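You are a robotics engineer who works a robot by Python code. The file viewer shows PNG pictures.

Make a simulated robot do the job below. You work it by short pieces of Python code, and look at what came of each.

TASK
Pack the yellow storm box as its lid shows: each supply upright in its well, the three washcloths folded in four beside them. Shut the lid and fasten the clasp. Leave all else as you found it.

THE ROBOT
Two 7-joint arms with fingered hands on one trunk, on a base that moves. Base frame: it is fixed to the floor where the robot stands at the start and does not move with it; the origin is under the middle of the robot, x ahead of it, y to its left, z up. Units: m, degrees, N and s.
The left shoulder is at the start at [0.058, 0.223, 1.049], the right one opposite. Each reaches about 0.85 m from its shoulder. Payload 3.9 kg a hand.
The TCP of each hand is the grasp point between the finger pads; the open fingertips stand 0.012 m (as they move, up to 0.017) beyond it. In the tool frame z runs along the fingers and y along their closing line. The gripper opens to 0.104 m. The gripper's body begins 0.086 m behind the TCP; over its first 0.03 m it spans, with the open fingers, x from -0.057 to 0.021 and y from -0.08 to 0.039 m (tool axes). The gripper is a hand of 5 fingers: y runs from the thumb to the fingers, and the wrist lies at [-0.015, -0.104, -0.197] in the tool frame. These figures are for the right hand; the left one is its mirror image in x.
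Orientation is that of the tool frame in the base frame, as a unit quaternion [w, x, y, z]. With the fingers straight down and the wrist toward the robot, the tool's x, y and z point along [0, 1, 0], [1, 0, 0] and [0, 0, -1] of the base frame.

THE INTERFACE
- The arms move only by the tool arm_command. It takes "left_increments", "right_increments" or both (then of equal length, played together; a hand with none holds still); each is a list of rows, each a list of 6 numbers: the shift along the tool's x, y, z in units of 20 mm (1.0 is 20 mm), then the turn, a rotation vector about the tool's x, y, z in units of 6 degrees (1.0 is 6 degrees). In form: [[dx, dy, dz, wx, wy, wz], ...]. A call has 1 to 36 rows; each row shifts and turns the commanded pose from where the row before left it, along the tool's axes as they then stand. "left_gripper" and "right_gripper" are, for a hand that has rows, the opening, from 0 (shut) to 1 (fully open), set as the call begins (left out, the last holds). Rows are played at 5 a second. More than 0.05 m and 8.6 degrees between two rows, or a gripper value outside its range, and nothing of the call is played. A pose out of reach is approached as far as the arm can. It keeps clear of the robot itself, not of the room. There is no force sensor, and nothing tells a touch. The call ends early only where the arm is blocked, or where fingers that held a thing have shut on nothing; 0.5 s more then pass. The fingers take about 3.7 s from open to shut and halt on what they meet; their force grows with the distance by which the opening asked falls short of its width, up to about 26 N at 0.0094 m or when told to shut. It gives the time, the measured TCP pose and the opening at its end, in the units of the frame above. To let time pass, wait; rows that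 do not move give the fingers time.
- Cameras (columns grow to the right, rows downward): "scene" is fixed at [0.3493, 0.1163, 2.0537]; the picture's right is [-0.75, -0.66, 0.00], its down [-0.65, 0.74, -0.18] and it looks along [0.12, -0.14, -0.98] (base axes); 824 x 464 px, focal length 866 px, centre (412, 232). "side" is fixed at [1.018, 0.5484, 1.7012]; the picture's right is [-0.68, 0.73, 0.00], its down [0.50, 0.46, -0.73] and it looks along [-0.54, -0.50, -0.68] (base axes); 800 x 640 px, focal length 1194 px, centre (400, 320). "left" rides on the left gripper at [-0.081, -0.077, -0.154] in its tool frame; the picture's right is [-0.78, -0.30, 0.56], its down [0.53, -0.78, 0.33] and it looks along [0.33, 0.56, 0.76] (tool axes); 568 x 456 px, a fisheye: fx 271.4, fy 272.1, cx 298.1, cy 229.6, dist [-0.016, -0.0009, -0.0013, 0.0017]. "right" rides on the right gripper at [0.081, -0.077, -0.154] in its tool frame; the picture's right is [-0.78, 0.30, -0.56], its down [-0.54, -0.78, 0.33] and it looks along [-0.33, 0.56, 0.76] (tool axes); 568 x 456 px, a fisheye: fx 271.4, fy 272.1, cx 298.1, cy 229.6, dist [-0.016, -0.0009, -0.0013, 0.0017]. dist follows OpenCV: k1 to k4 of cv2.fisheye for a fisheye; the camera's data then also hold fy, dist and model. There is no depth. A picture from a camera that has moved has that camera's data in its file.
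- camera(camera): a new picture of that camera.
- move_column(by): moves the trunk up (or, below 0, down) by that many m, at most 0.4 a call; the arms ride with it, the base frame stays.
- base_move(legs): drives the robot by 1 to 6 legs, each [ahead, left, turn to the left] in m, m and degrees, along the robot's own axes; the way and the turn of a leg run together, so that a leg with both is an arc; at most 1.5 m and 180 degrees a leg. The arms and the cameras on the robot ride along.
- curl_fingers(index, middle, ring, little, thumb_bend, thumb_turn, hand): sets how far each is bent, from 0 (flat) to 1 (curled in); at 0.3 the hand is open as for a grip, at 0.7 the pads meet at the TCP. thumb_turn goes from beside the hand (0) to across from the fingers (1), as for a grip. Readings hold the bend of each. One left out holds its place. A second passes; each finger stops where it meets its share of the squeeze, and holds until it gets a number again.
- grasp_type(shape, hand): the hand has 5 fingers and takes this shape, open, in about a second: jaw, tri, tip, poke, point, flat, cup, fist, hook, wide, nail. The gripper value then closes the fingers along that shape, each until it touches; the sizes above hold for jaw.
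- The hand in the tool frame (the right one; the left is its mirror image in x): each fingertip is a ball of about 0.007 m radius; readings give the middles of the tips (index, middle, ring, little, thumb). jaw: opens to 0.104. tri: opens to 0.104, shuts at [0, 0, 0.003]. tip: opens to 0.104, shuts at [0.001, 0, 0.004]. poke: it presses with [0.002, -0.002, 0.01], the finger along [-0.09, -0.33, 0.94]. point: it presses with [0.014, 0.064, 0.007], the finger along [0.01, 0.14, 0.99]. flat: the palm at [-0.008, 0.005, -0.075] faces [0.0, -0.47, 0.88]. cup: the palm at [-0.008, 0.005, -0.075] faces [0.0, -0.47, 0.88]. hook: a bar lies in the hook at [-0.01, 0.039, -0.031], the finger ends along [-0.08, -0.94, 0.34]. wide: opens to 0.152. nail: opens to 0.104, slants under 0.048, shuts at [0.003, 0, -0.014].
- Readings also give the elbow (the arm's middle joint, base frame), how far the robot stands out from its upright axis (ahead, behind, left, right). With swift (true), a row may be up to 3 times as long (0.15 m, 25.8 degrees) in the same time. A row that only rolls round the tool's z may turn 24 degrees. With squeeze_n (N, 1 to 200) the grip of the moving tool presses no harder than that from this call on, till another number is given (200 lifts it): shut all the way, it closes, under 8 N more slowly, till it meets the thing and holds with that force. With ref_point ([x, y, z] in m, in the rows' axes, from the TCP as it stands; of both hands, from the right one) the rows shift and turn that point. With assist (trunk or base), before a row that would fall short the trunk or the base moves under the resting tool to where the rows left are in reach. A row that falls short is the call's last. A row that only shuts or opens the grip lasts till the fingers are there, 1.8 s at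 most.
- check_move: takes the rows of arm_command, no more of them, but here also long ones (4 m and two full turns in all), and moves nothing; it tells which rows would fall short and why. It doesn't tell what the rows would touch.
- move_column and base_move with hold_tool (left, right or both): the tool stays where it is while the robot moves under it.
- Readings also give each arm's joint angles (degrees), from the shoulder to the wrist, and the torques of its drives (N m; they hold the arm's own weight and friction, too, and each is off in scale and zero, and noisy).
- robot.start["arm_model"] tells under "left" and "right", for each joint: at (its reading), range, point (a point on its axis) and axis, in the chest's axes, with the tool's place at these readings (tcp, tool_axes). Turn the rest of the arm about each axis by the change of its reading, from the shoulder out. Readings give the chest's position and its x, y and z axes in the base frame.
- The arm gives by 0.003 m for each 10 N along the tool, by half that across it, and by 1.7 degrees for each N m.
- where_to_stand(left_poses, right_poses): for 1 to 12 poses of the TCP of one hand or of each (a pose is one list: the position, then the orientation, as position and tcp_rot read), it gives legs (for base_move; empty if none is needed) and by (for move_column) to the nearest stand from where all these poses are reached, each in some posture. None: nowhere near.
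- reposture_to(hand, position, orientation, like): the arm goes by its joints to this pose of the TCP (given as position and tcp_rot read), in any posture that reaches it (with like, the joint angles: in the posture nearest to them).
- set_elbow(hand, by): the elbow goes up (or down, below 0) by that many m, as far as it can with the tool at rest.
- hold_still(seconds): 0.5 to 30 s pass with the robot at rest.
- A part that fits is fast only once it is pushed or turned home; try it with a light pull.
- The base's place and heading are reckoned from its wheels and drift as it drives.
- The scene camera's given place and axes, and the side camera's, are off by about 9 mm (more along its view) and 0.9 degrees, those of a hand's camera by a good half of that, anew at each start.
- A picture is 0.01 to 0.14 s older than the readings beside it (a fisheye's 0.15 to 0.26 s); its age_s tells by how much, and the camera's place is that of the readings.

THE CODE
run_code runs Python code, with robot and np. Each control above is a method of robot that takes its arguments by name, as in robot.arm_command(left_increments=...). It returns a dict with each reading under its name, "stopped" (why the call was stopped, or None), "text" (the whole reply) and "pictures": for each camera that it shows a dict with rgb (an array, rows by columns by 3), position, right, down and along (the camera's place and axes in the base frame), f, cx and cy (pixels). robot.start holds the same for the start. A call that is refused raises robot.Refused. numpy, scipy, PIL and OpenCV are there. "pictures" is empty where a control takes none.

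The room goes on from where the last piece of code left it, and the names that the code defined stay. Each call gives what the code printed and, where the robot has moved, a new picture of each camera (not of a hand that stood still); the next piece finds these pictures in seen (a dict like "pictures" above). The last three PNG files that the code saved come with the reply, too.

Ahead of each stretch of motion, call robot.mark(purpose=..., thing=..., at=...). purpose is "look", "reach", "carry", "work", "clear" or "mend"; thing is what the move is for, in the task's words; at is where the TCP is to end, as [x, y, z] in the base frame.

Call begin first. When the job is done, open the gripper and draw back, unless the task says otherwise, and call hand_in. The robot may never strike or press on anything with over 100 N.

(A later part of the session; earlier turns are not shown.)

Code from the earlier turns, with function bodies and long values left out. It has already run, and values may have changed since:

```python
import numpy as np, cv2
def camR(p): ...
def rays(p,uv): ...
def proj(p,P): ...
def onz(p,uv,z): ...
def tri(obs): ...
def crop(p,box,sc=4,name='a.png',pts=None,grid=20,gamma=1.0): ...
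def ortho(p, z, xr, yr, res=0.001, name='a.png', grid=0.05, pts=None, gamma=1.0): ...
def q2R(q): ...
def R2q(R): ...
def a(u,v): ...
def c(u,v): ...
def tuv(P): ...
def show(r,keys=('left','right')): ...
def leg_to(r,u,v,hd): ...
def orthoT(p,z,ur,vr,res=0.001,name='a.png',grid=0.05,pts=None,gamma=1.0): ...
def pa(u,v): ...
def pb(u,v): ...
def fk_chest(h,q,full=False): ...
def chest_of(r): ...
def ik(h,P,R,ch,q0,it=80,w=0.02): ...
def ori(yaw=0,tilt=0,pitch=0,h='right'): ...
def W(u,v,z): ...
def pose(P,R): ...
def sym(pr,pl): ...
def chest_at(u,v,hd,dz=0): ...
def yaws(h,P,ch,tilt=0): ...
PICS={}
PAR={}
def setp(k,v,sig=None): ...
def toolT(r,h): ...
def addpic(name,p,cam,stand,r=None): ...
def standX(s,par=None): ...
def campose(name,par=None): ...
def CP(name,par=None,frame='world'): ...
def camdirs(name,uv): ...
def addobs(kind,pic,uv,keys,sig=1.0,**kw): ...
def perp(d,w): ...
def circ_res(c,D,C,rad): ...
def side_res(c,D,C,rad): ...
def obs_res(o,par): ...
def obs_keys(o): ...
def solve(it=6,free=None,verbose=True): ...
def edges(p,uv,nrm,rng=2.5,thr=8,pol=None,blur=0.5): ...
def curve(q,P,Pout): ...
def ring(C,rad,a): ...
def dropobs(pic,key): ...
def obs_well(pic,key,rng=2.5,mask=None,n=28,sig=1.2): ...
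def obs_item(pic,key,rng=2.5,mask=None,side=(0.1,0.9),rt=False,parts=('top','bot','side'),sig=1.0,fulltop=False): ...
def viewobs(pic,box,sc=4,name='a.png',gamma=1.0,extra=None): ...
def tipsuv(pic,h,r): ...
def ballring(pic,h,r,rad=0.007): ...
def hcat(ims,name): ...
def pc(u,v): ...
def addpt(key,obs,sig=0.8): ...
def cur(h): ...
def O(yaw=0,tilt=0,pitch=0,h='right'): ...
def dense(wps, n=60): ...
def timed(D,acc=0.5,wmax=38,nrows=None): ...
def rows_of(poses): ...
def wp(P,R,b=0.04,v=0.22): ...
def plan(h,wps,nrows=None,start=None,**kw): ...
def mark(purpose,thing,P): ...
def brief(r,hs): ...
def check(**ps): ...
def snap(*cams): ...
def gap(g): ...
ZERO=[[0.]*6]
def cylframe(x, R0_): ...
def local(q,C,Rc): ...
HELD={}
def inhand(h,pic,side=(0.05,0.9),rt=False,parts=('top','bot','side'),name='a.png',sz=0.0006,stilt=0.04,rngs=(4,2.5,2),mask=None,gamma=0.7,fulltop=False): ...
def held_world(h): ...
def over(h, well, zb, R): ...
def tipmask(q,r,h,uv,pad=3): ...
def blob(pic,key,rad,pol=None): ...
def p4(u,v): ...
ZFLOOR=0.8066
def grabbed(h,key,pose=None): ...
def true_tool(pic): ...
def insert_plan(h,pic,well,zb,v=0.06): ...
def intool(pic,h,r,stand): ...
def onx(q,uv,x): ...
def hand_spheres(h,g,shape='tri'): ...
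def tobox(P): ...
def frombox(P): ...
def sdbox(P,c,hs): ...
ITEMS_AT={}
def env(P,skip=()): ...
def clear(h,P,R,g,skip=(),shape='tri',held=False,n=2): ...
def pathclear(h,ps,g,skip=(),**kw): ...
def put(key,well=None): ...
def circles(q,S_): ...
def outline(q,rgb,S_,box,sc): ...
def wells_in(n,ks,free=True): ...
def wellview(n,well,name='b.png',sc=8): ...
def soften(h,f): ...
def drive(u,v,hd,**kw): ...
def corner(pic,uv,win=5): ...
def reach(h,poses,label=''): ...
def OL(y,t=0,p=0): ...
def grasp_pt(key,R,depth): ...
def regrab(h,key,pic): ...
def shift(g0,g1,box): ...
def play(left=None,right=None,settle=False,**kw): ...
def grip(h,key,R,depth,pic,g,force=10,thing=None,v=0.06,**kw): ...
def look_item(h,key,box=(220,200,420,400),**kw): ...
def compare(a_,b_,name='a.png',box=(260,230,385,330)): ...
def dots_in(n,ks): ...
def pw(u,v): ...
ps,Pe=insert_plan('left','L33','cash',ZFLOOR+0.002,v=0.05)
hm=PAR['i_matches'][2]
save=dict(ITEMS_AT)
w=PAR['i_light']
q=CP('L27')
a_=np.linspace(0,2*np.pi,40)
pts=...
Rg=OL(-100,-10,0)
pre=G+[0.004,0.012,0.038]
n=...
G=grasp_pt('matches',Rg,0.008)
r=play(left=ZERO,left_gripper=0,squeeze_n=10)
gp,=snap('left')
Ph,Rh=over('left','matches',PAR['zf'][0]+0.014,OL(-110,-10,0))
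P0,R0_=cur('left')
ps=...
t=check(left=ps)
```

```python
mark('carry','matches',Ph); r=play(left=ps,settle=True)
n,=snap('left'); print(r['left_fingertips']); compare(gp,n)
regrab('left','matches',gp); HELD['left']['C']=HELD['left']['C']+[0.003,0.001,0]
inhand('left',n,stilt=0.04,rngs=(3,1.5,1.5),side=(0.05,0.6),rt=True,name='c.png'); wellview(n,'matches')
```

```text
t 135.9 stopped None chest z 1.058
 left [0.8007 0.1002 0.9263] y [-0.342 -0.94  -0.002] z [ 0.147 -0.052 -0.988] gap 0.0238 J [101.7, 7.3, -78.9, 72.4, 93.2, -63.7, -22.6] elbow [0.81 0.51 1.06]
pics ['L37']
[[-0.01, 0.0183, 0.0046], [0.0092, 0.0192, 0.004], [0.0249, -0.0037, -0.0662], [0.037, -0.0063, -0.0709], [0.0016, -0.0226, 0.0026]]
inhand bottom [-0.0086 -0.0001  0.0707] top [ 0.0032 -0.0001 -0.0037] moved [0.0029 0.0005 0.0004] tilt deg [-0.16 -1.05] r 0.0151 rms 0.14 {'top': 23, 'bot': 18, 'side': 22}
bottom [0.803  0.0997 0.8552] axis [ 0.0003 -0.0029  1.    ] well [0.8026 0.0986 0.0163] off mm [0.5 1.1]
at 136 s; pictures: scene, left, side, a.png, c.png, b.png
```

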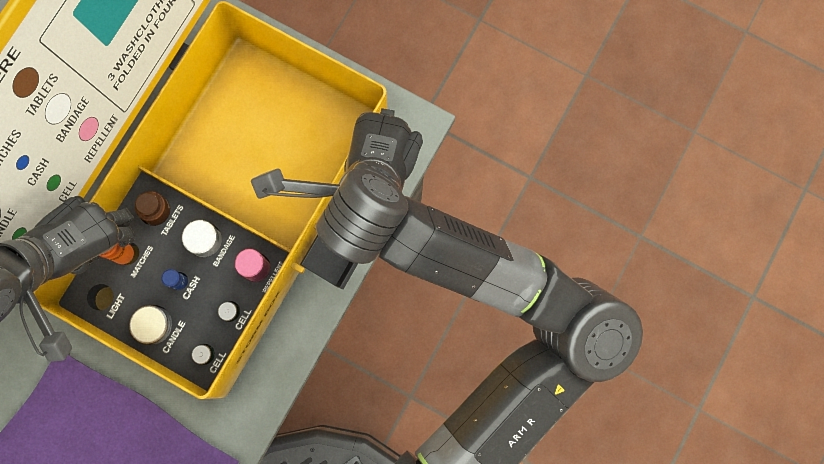

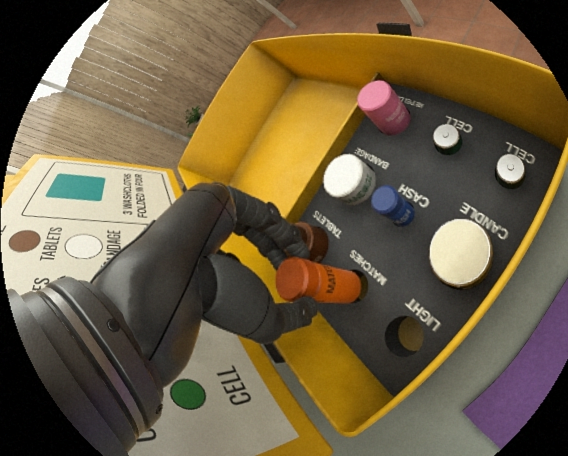

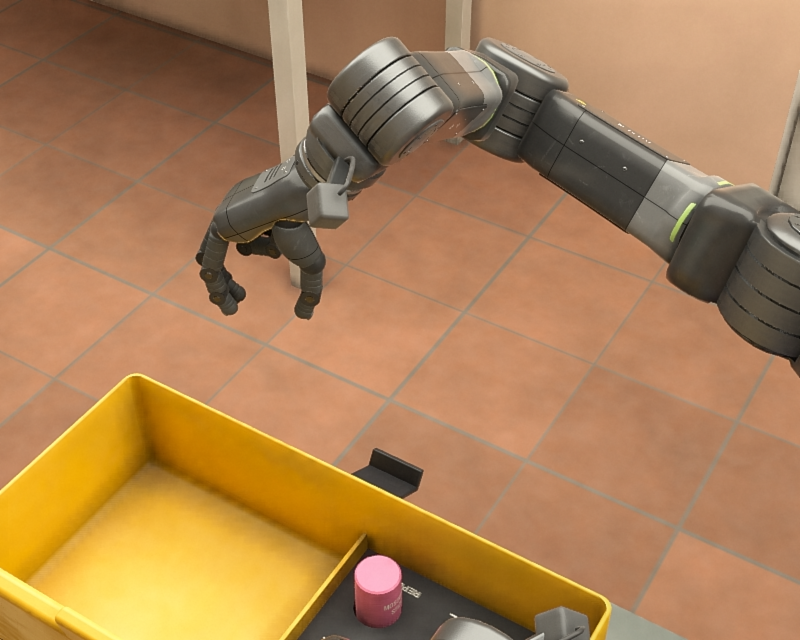

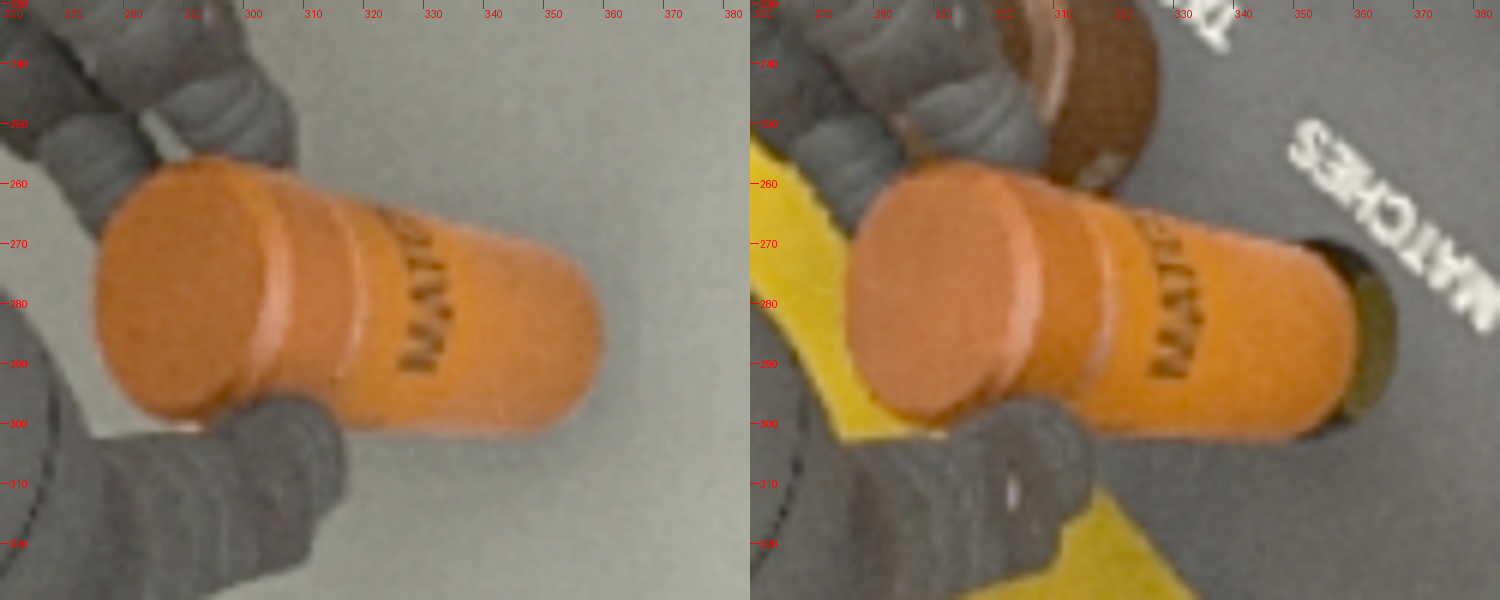

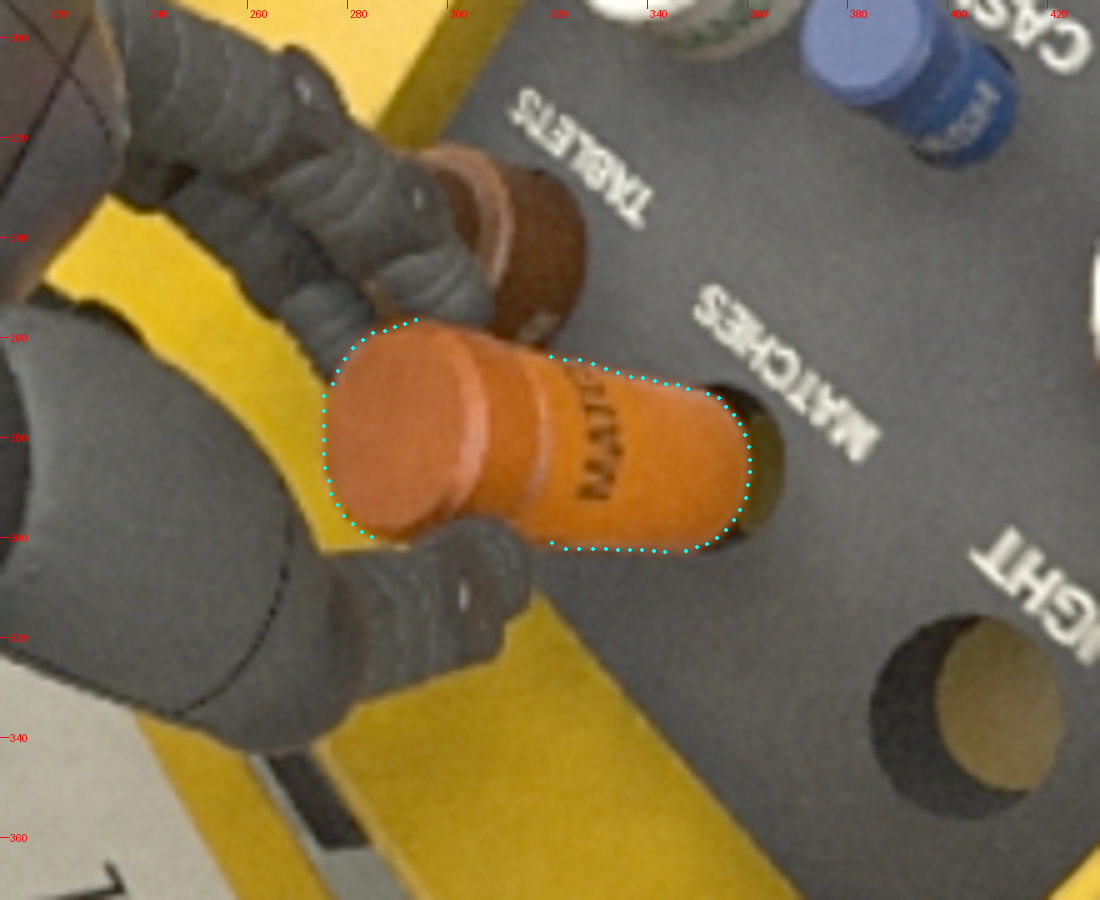

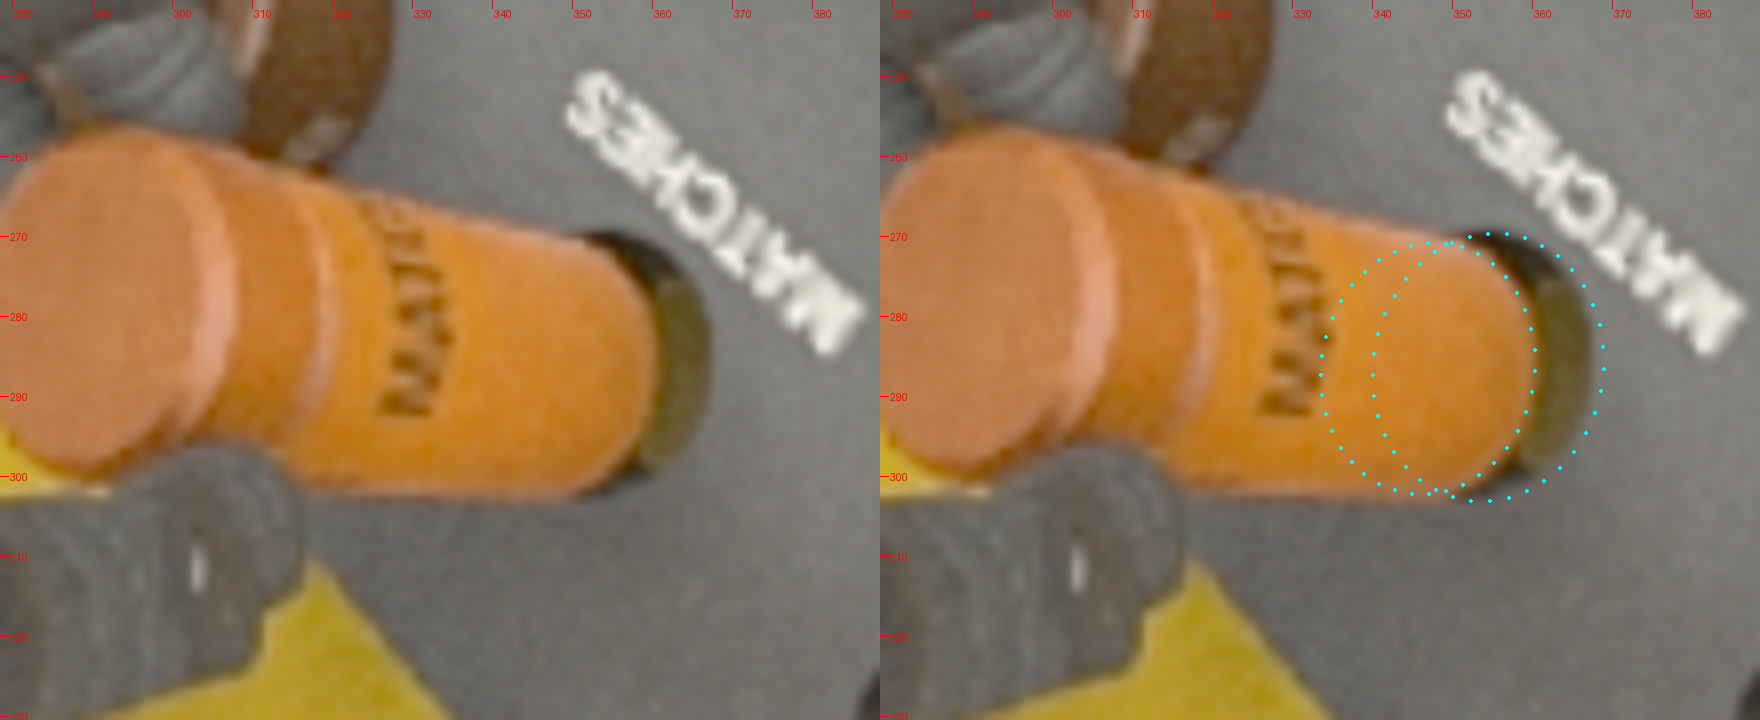

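```python
for rep in range(2):
    obs_well('L37','w_light',rng=2.5,sig=1.0); obs_well('L37','w_matches',rng=2,n=50,sig=0.7,mask=lambda uv,P:uv[:,0]>363.5); solve(2,verbose=rep==1)
print(PAR['pic_L37'])
regrab('left','matches',gp); HELD['left']['C']=HELD['left']['C']+[0.003,0.001,0]
inhand('left','L37',stilt=0.04,rngs=(3,1.5,1.5),side=(0.05,0.6),rt=True,name=None); wellview('L37','matches')
ps,Pe=insert_plan('left','L37','matches',ZFLOOR+0.003,v=0.05); pathclear('left',ps,0.038)
P,R=true_tool('L37')
if np.linalg.norm((P+R@HELD['left']['C'])[:2]-PAR['w_matches'][:2])<0.004:
    mark('carry','matches',Pe); r=play(left=ps)
    n,=snap('left'); compare('L37',n)
```

```text
rms px 0.29589212637641177 n 2906.5996952016367
[-0.0002  0.0006 -0.0001  0.0008  0.0003  0.0002]
inhand bottom [-0.0089 -0.0001  0.0705] top [ 0.003  -0.     -0.0038] moved [0.0027 0.0002 0.0004] tilt deg [-0.1  -1.02] r 0.0150 rms 0.15 {'top': 23, 'bot': 18, 'side': 23}
bottom [0.8026 0.1008 0.8551] axis [ 0.0009 -0.0048  1.    ] well [0.8026 0.0986 0.0163] off mm [-0.   2.3]
bottom now [0.8026 0.1008 0.8551] well [0.8026 0.0986 0.0163] turn deg 0.28 TCP end [0.8004 0.0993 0.8806]
clear mm (row): [(13.2, 'tablets', 6), (13.4, 'back', 6), (16.9, 'lid', 6), (28.3, 'foam', 6), (52.1, 'cash', 3)]
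t 138.2 stopped None chest z 1.058
 left [0.8003 0.0984 0.8807] y [-0.34  -0.94   0.002] z [ 0.154 -0.057 -0.986] gap 0.0238 J [98.0, 7.9, -82.1, 73.9, 90.7, -58.8, -22.5] elbow [0.81 0.51 1.04]
pics ['L38']
at 138 s; pictures: scene, left, side, b.png, a.png
```

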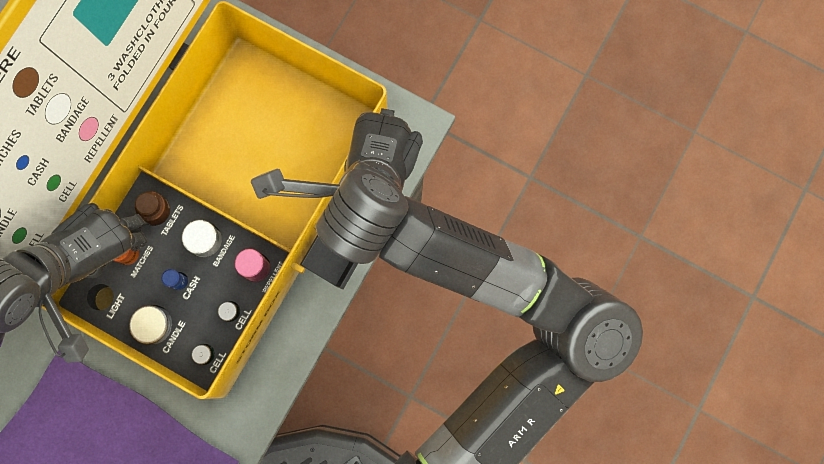

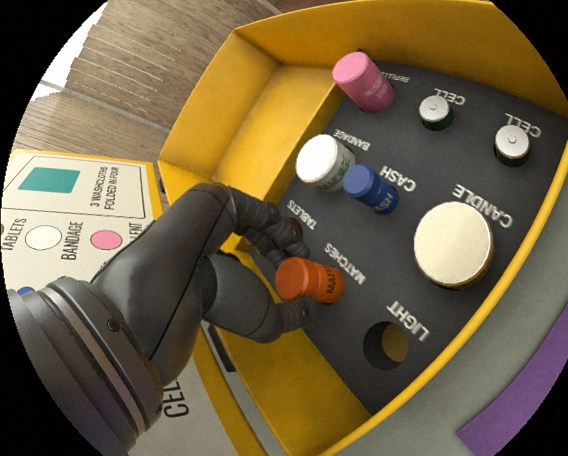

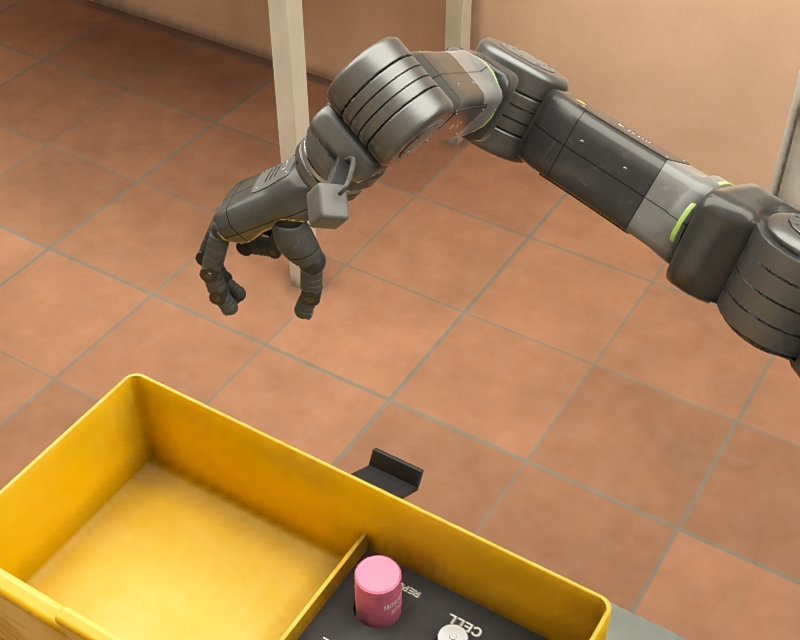

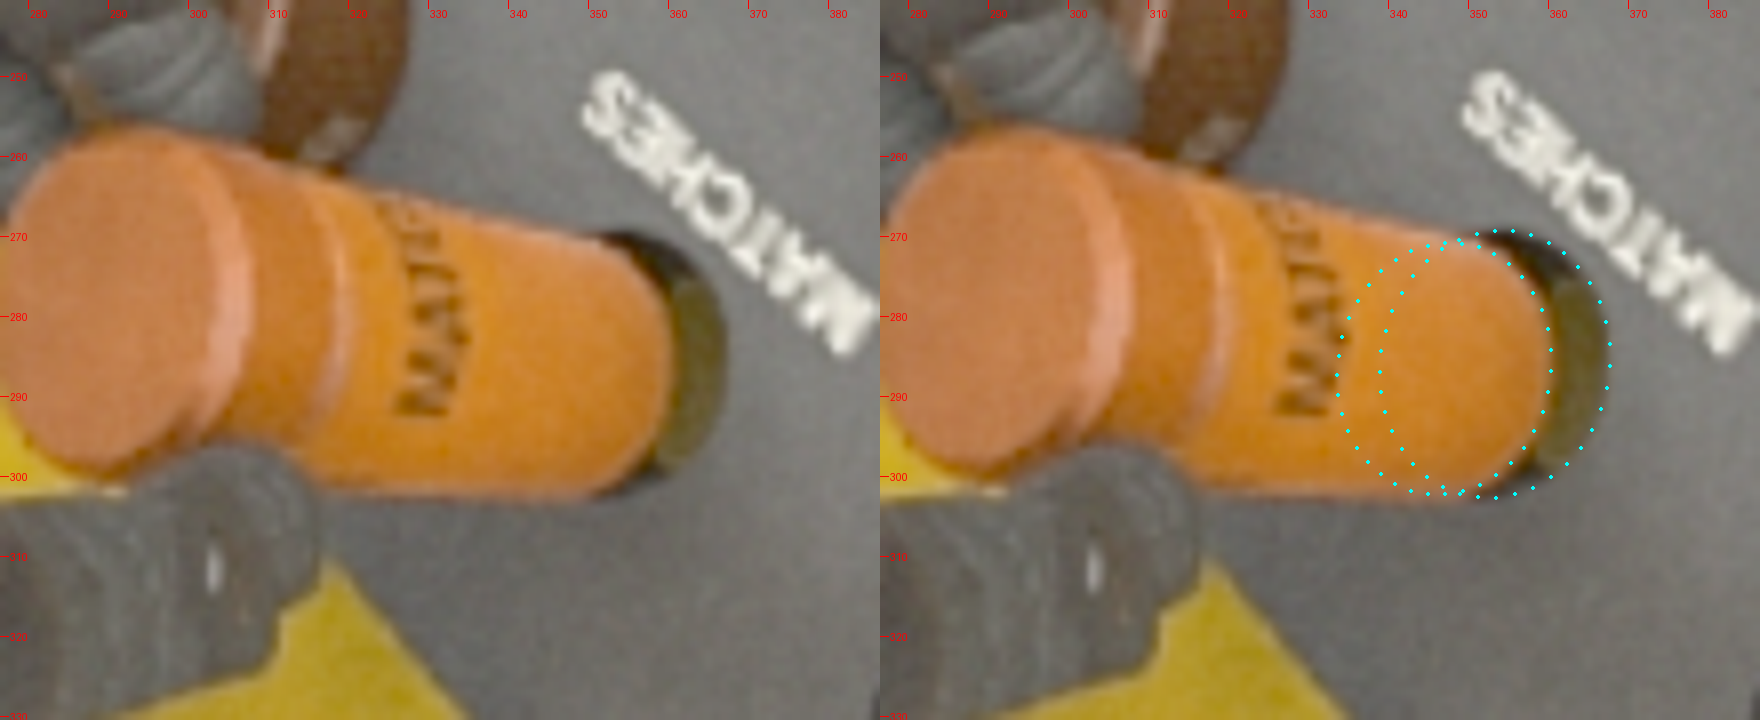

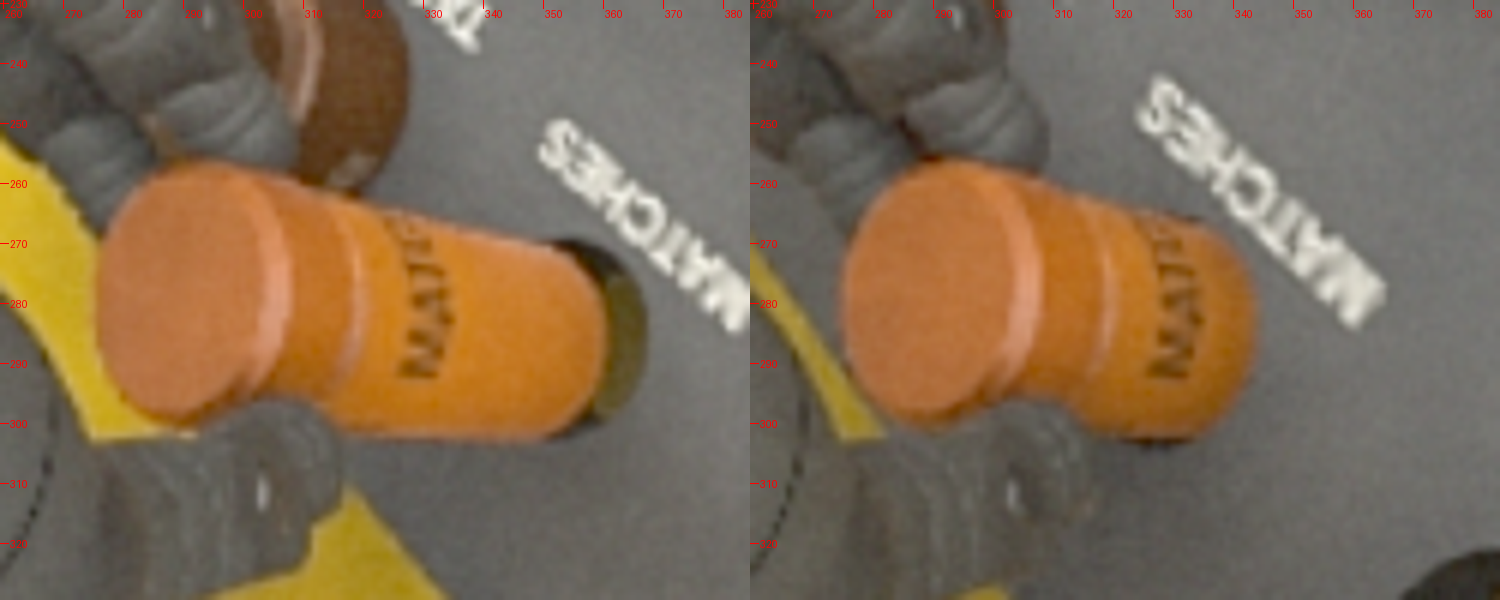

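```python
put('matches','matches'); put('light'); P0,R0_=cur('left')
Rg=OL(-15,-12,4); G=grasp_pt('light',Rg,0.011); pre=G+[0,0,0.045]
ps=plan('left',[wp(P0+[-0.012,0.002,0.095],R0_,0.035,0.2),wp([0.80,0.34,0.985],OL(-80,-10),0.1),wp(pre+[-0.03,-0.015,0.05],Rg,0.05),wp(pre,Rg,0,0.15)])
pathclear('left',ps,0.04); print(len(ps)); t=check(left=ps)
if 'every row is in reach' in t:
    mark('clear','matches',P0+[0,0,0.1]); r=play(left=ZERO,left_gripper=gap(0.040),quiet=True)
    mark('reach','light',pre); r=play(left=ps,settle=True); n=look_item('left','light',rt=True,side=(0.05,0.45),mask=lambda uv,P:np.hypot(uv[:,0]-309,uv[:,1]-316)>15)
```

```text
clear mm (row): [(6.0, 'matches', 1), (14.9, 'tablets', 1), (15.8, 'back', 1), (19.7, 'lid', 1), (25.7, 'light', 20), (43.4, 'leftw', 6)]
21
check: every row is in reach
left fingertips at the last pose, as now bent (base frame): [[1.04, 0.795, 0.938], [1.043, 0.812, 0.942], [1.015, 0.816, 1.012], [1.014, 0.827, 1.019], [1.001, 0.808, 0.939]]
t 145.3 stopped None chest z 1.058
 left [1.155  0.5901 0.9425] y [ 0.96  -0.274  0.061] z [ 0.114  0.18  -0.977] gap 0.0378 J [106.4, 56.0, -85.4, 69.8, 63.6, -67.7, 23.1] elbow [0.79 0.78 1.07]
pics ['L39']
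rms px 0.2949402948905841 n 2941.557581298398
i_light [1.1541 0.5917 0.1078 0.0162 0.0221] [0.0007 0.0006 0.0005 0.0001 0.0004]
zt [0.8011] [0.0007]
pic_L39 [-0.0001  0.0005  0.0001  0.0007  0.0001  0.0004] [0.0004 0.0004 0.0004 0.0011 0.0011 0.0012]
at 145 s; pictures: scene, left, side, a.png
```

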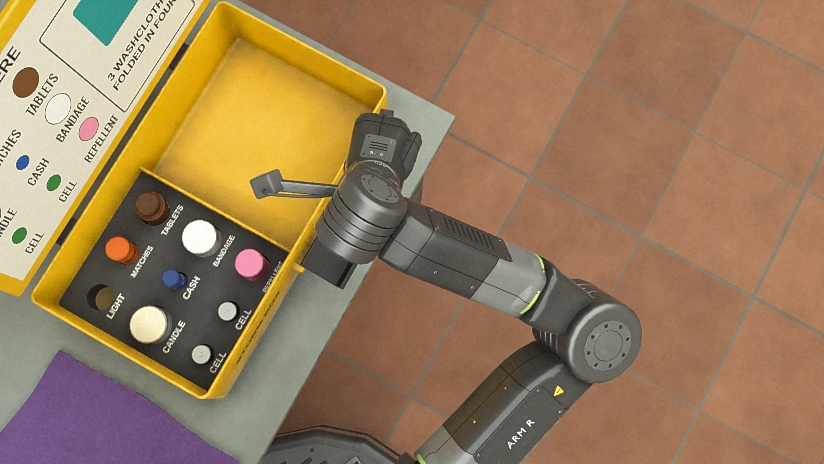

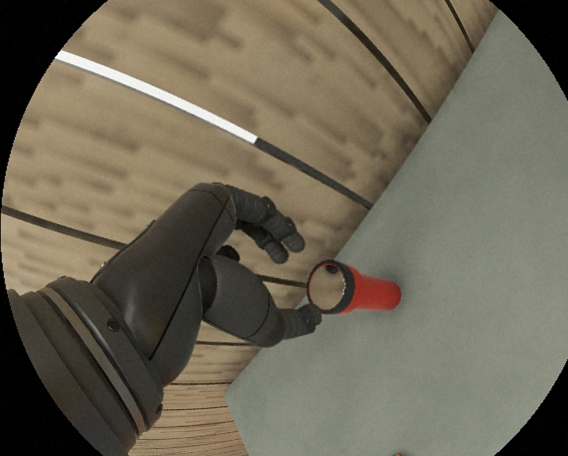

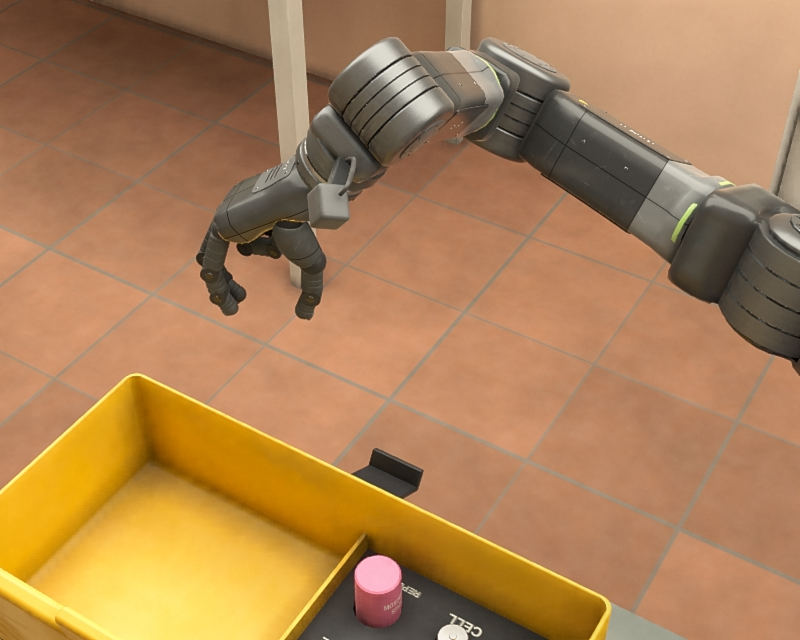

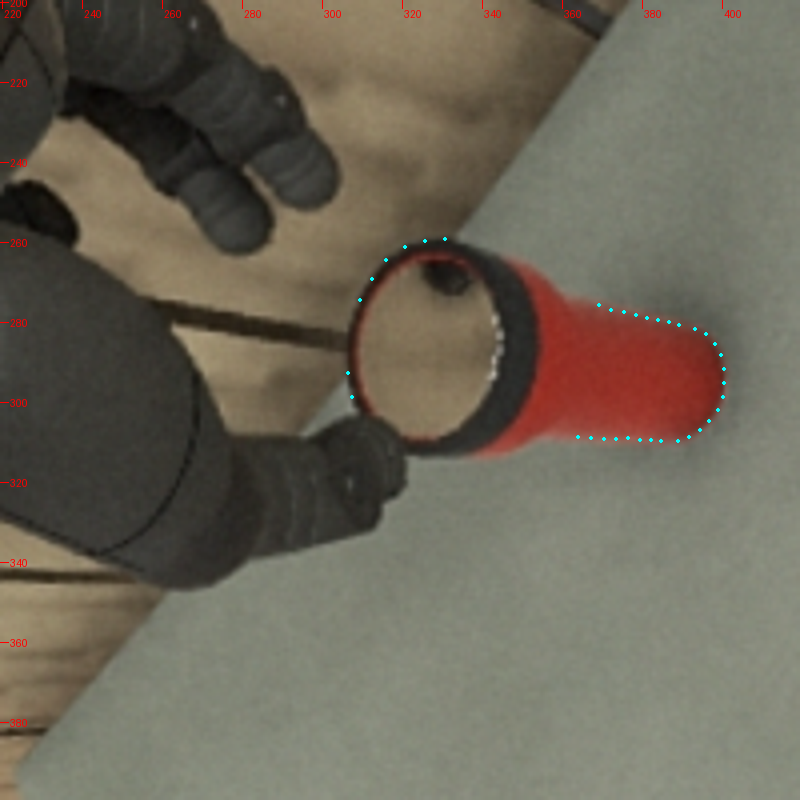

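```python
G=grasp_pt('light',Rg,0.012); mark('reach','light',G)
ps=plan('left',[wp(G+[0,0,0.026],Rg,0.002,0.024),wp(G,Rg,0,0.06)],start=true_tool('L39'))
r=play(left=ps,left_gripper=gap(0.058))
r=play(left=ZERO,left_gripper=0,squeeze_n=12); print(G,r['left_fingertips'])
grabbed('left','light'); gp,=snap('left'); inhand('left',gp,stilt=0.03,rngs=(2.5,1.5,1.5),side=(0.05,0.55),rt=True,name='b.png'); ITEMS_AT.pop('light')
soften('left',0.5)
best=[]
for y in range(-50,-20,3):
    P_,R_=over('left','light',ZFLOOR+0.012,OL(y,-12,4)); best.append((clear('left',P_,R_,0.048,skip=('foam',))[0],y))
print(best); yb=max(best)[1]
Ph,Rh=over('left','light',PAR['zf'][0]+0.014,OL(yb,-12,4))
P0,R0_=cur('left')
ps=plan('left',[wp(P0+[0,0,0.06],R0_,0.04,0.15),wp([0.86,0.40,1.04],Rh,0.1),wp([0.77,0.25,1.055],Rh,0.05),wp([Ph[0]-0.008,Ph[1]-0.004,1.05],Rh,0.035),wp(Ph,Rh,0,0.12)])
pathclear('left',ps,0.042,held=True); print(len(ps)); t=check(left=ps)
```

```text
t 147.0 stopped None chest z 1.058
 left [1.1537 0.5901 0.9002] y [ 0.959 -0.275  0.067] z [ 0.12   0.184 -0.976] gap 0.0571 J [101.7, 57.2, -85.8, 72.2, 60.7, -63.7, 26.6] elbow [0.79 0.78 1.06]
t 148.8 stopped None chest z 1.058
 left [1.1542 0.5906 0.9004] y [ 0.959 -0.275  0.067] z [ 0.12   0.184 -0.976] gap 0.0350 J [101.7, 57.2, -85.8, 72.1, 60.8, -63.6, 26.5] elbow [0.79 0.78 1.06]
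[1.1537 0.5911 0.9003] [[-0.0092, 0.0249, 0.0039], [0.009, 0.0258, 0.0043], [0.0256, -0.007, -0.0607], [0.0367, -0.0072, -0.0669], [0.0012, -0.0269, 0.0036]]
pics ['L40']
inhand bottom [-0.0212 -0.0046  0.0971] top [-0.0002 -0.0023 -0.0086] moved [-0.0014  0.0023  0.0001] tilt deg [ 0.1  -2.74] r 0.0162 rms 0.19 {'top': 11, 'bot': 18, 'side': 20}
[((0.7, 'leftw'), -50), ((2.0, 'leftw'), -47), ((3.3, 'leftw'), -44), ((4.7, 'leftw'), -41), ((4.2, 'back'), -38), ((3.3, 'back'), -35), ((2.5, 'back'), -32), ((1.9, 'back'), -29), ((1.3, 'back'), -26), ((0.9, 'back'), -23)]
clear mm (row): [(3.7, 'table', 1), (14.7, 'foam', 20), (19.5, 'lid', 20), (20.6, 'leftw', 17), (28.2, 'back', 20), (39.6, 'matches', 19)]
21
check: every row is in reach
left fingertips at the last pose, as now bent (base frame): [[0.777, 0.303, 0.95], [0.785, 0.318, 0.954], [0.756, 0.338, 1.018], [0.761, 0.347, 1.026], [0.736, 0.337, 0.95]]
at 149 s; pictures: scene, left, side, b.png
```

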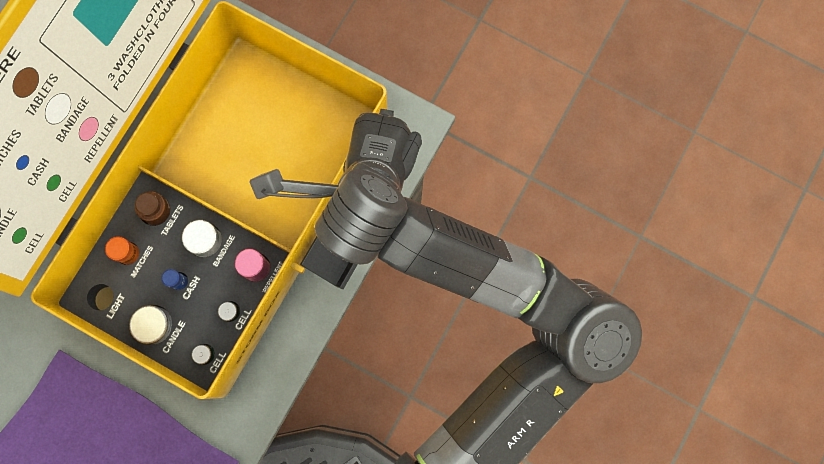

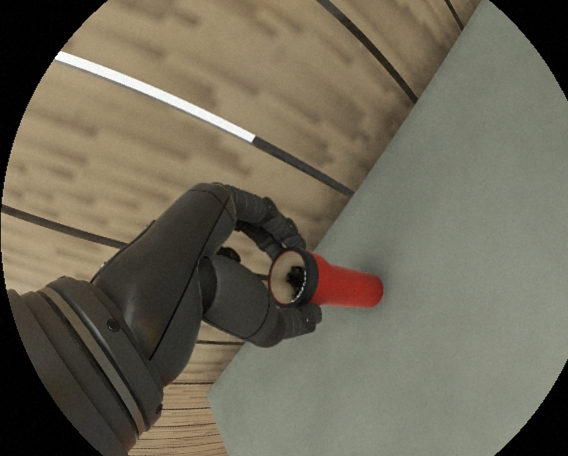

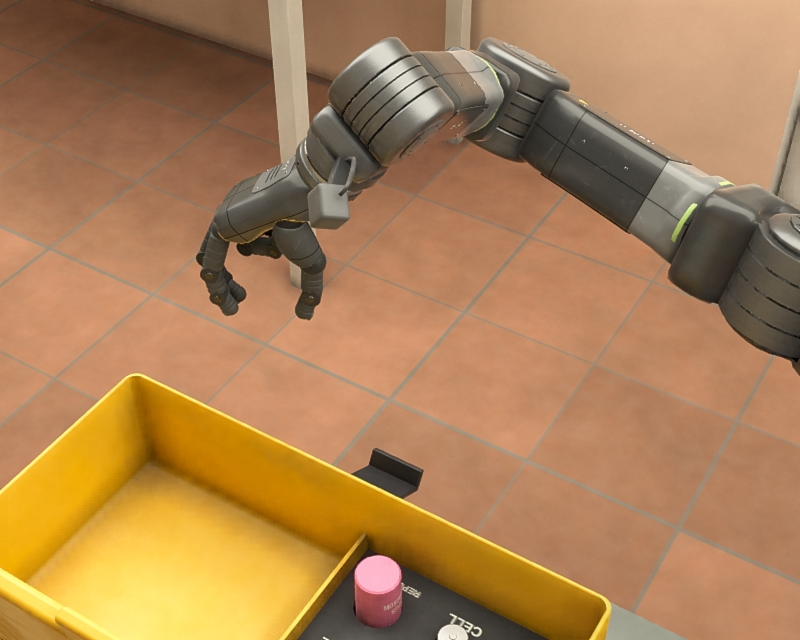

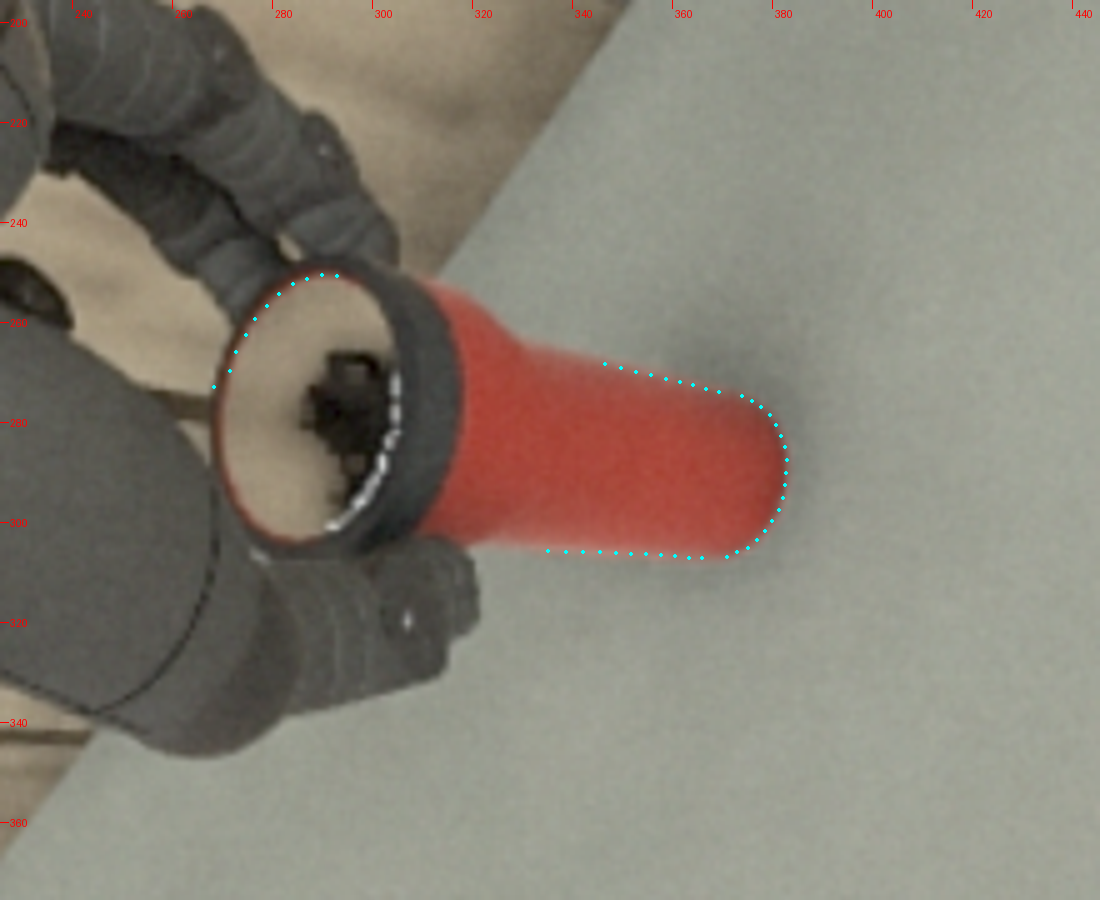

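```python
def fit_light(n,name=None):
    regrab('left','light',gp); HELD['left']['rt']=0.0190
    inhand('left',n,stilt=0.03,rngs=(2,1.5,1.5),side=(0.05,0.55),rt=True,name=name)
fit_light(gp); soften('left',0.6)
Ph,Rh=over('left','light',PAR['zf'][0]+0.014,OL(-40,-12,4))
ps=plan('left',[wp(P0+[0,0,0.06],R0_,0.04,0.15),wp([0.86,0.40,1.04],Rh,0.1),wp([0.77,0.25,1.055],Rh,0.05),wp([Ph[0]-0.008,Ph[1]-0.004,1.05],Rh,0.035),wp(Ph,Rh,0,0.12)])
pathclear('left',ps,0.042,held=True)
mark('carry','light',Ph); r=play(left=ps,settle=True)
n,=snap('left'); print(r['left_fingertips']); compare(gp,n,box=(260,230,400,330))
fit_light(n,'c.png'); wellview(n,'light')
```

```text
inhand bottom [-0.0211 -0.005   0.0971] top [ 0.0009  0.0015 -0.0082] moved [-0.0014  0.0019  0.0001] tilt deg [ 0.19 -0.39] r 0.0163 rms 0.13 {'top': 16, 'bot': 18, 'side': 24}
clear mm (row): [(4.0, 'table', 1), (14.7, 'foam', 20), (20.7, 'leftw', 17), (20.9, 'lid', 20), (29.4, 'back', 20), (39.7, 'matches', 19)]
t 153.3 stopped None chest z 1.059
 left [0.8003 0.1697 0.9544] y [ 0.758 -0.649  0.069] z [ 0.186  0.113 -0.976] gap 0.0356 J [114.0, 8.3, -89.6, 96.2, 61.9, -88.9, 69.7] elbow [0.8  0.52 1.13]
pics ['L41']
[[-0.0092, 0.0249, 0.0039], [0.0077, 0.0244, 0.004], [0.0251, -0.0037, -0.066], [0.0367, -0.0051, -0.0709], [0.0004, -0.0285, 0.0025]]
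inhand bottom [-0.0198 -0.0046  0.0974] top [ 0.0012  0.0005 -0.0082] moved [-0.      0.0023  0.0003] tilt deg [ 0.5  -1.31] r 0.0170 rms 0.15 {'top': 15, 'bot': 18, 'side': 24}
bottom [0.8027 0.1685 0.8547] axis [-0.0235  0.003   0.9997] well [0.8013 0.1691 0.0183] off mm [ 1.4 -0.6]
at 154 s; pictures: scene, left, side, a.png, c.png, b.png
```

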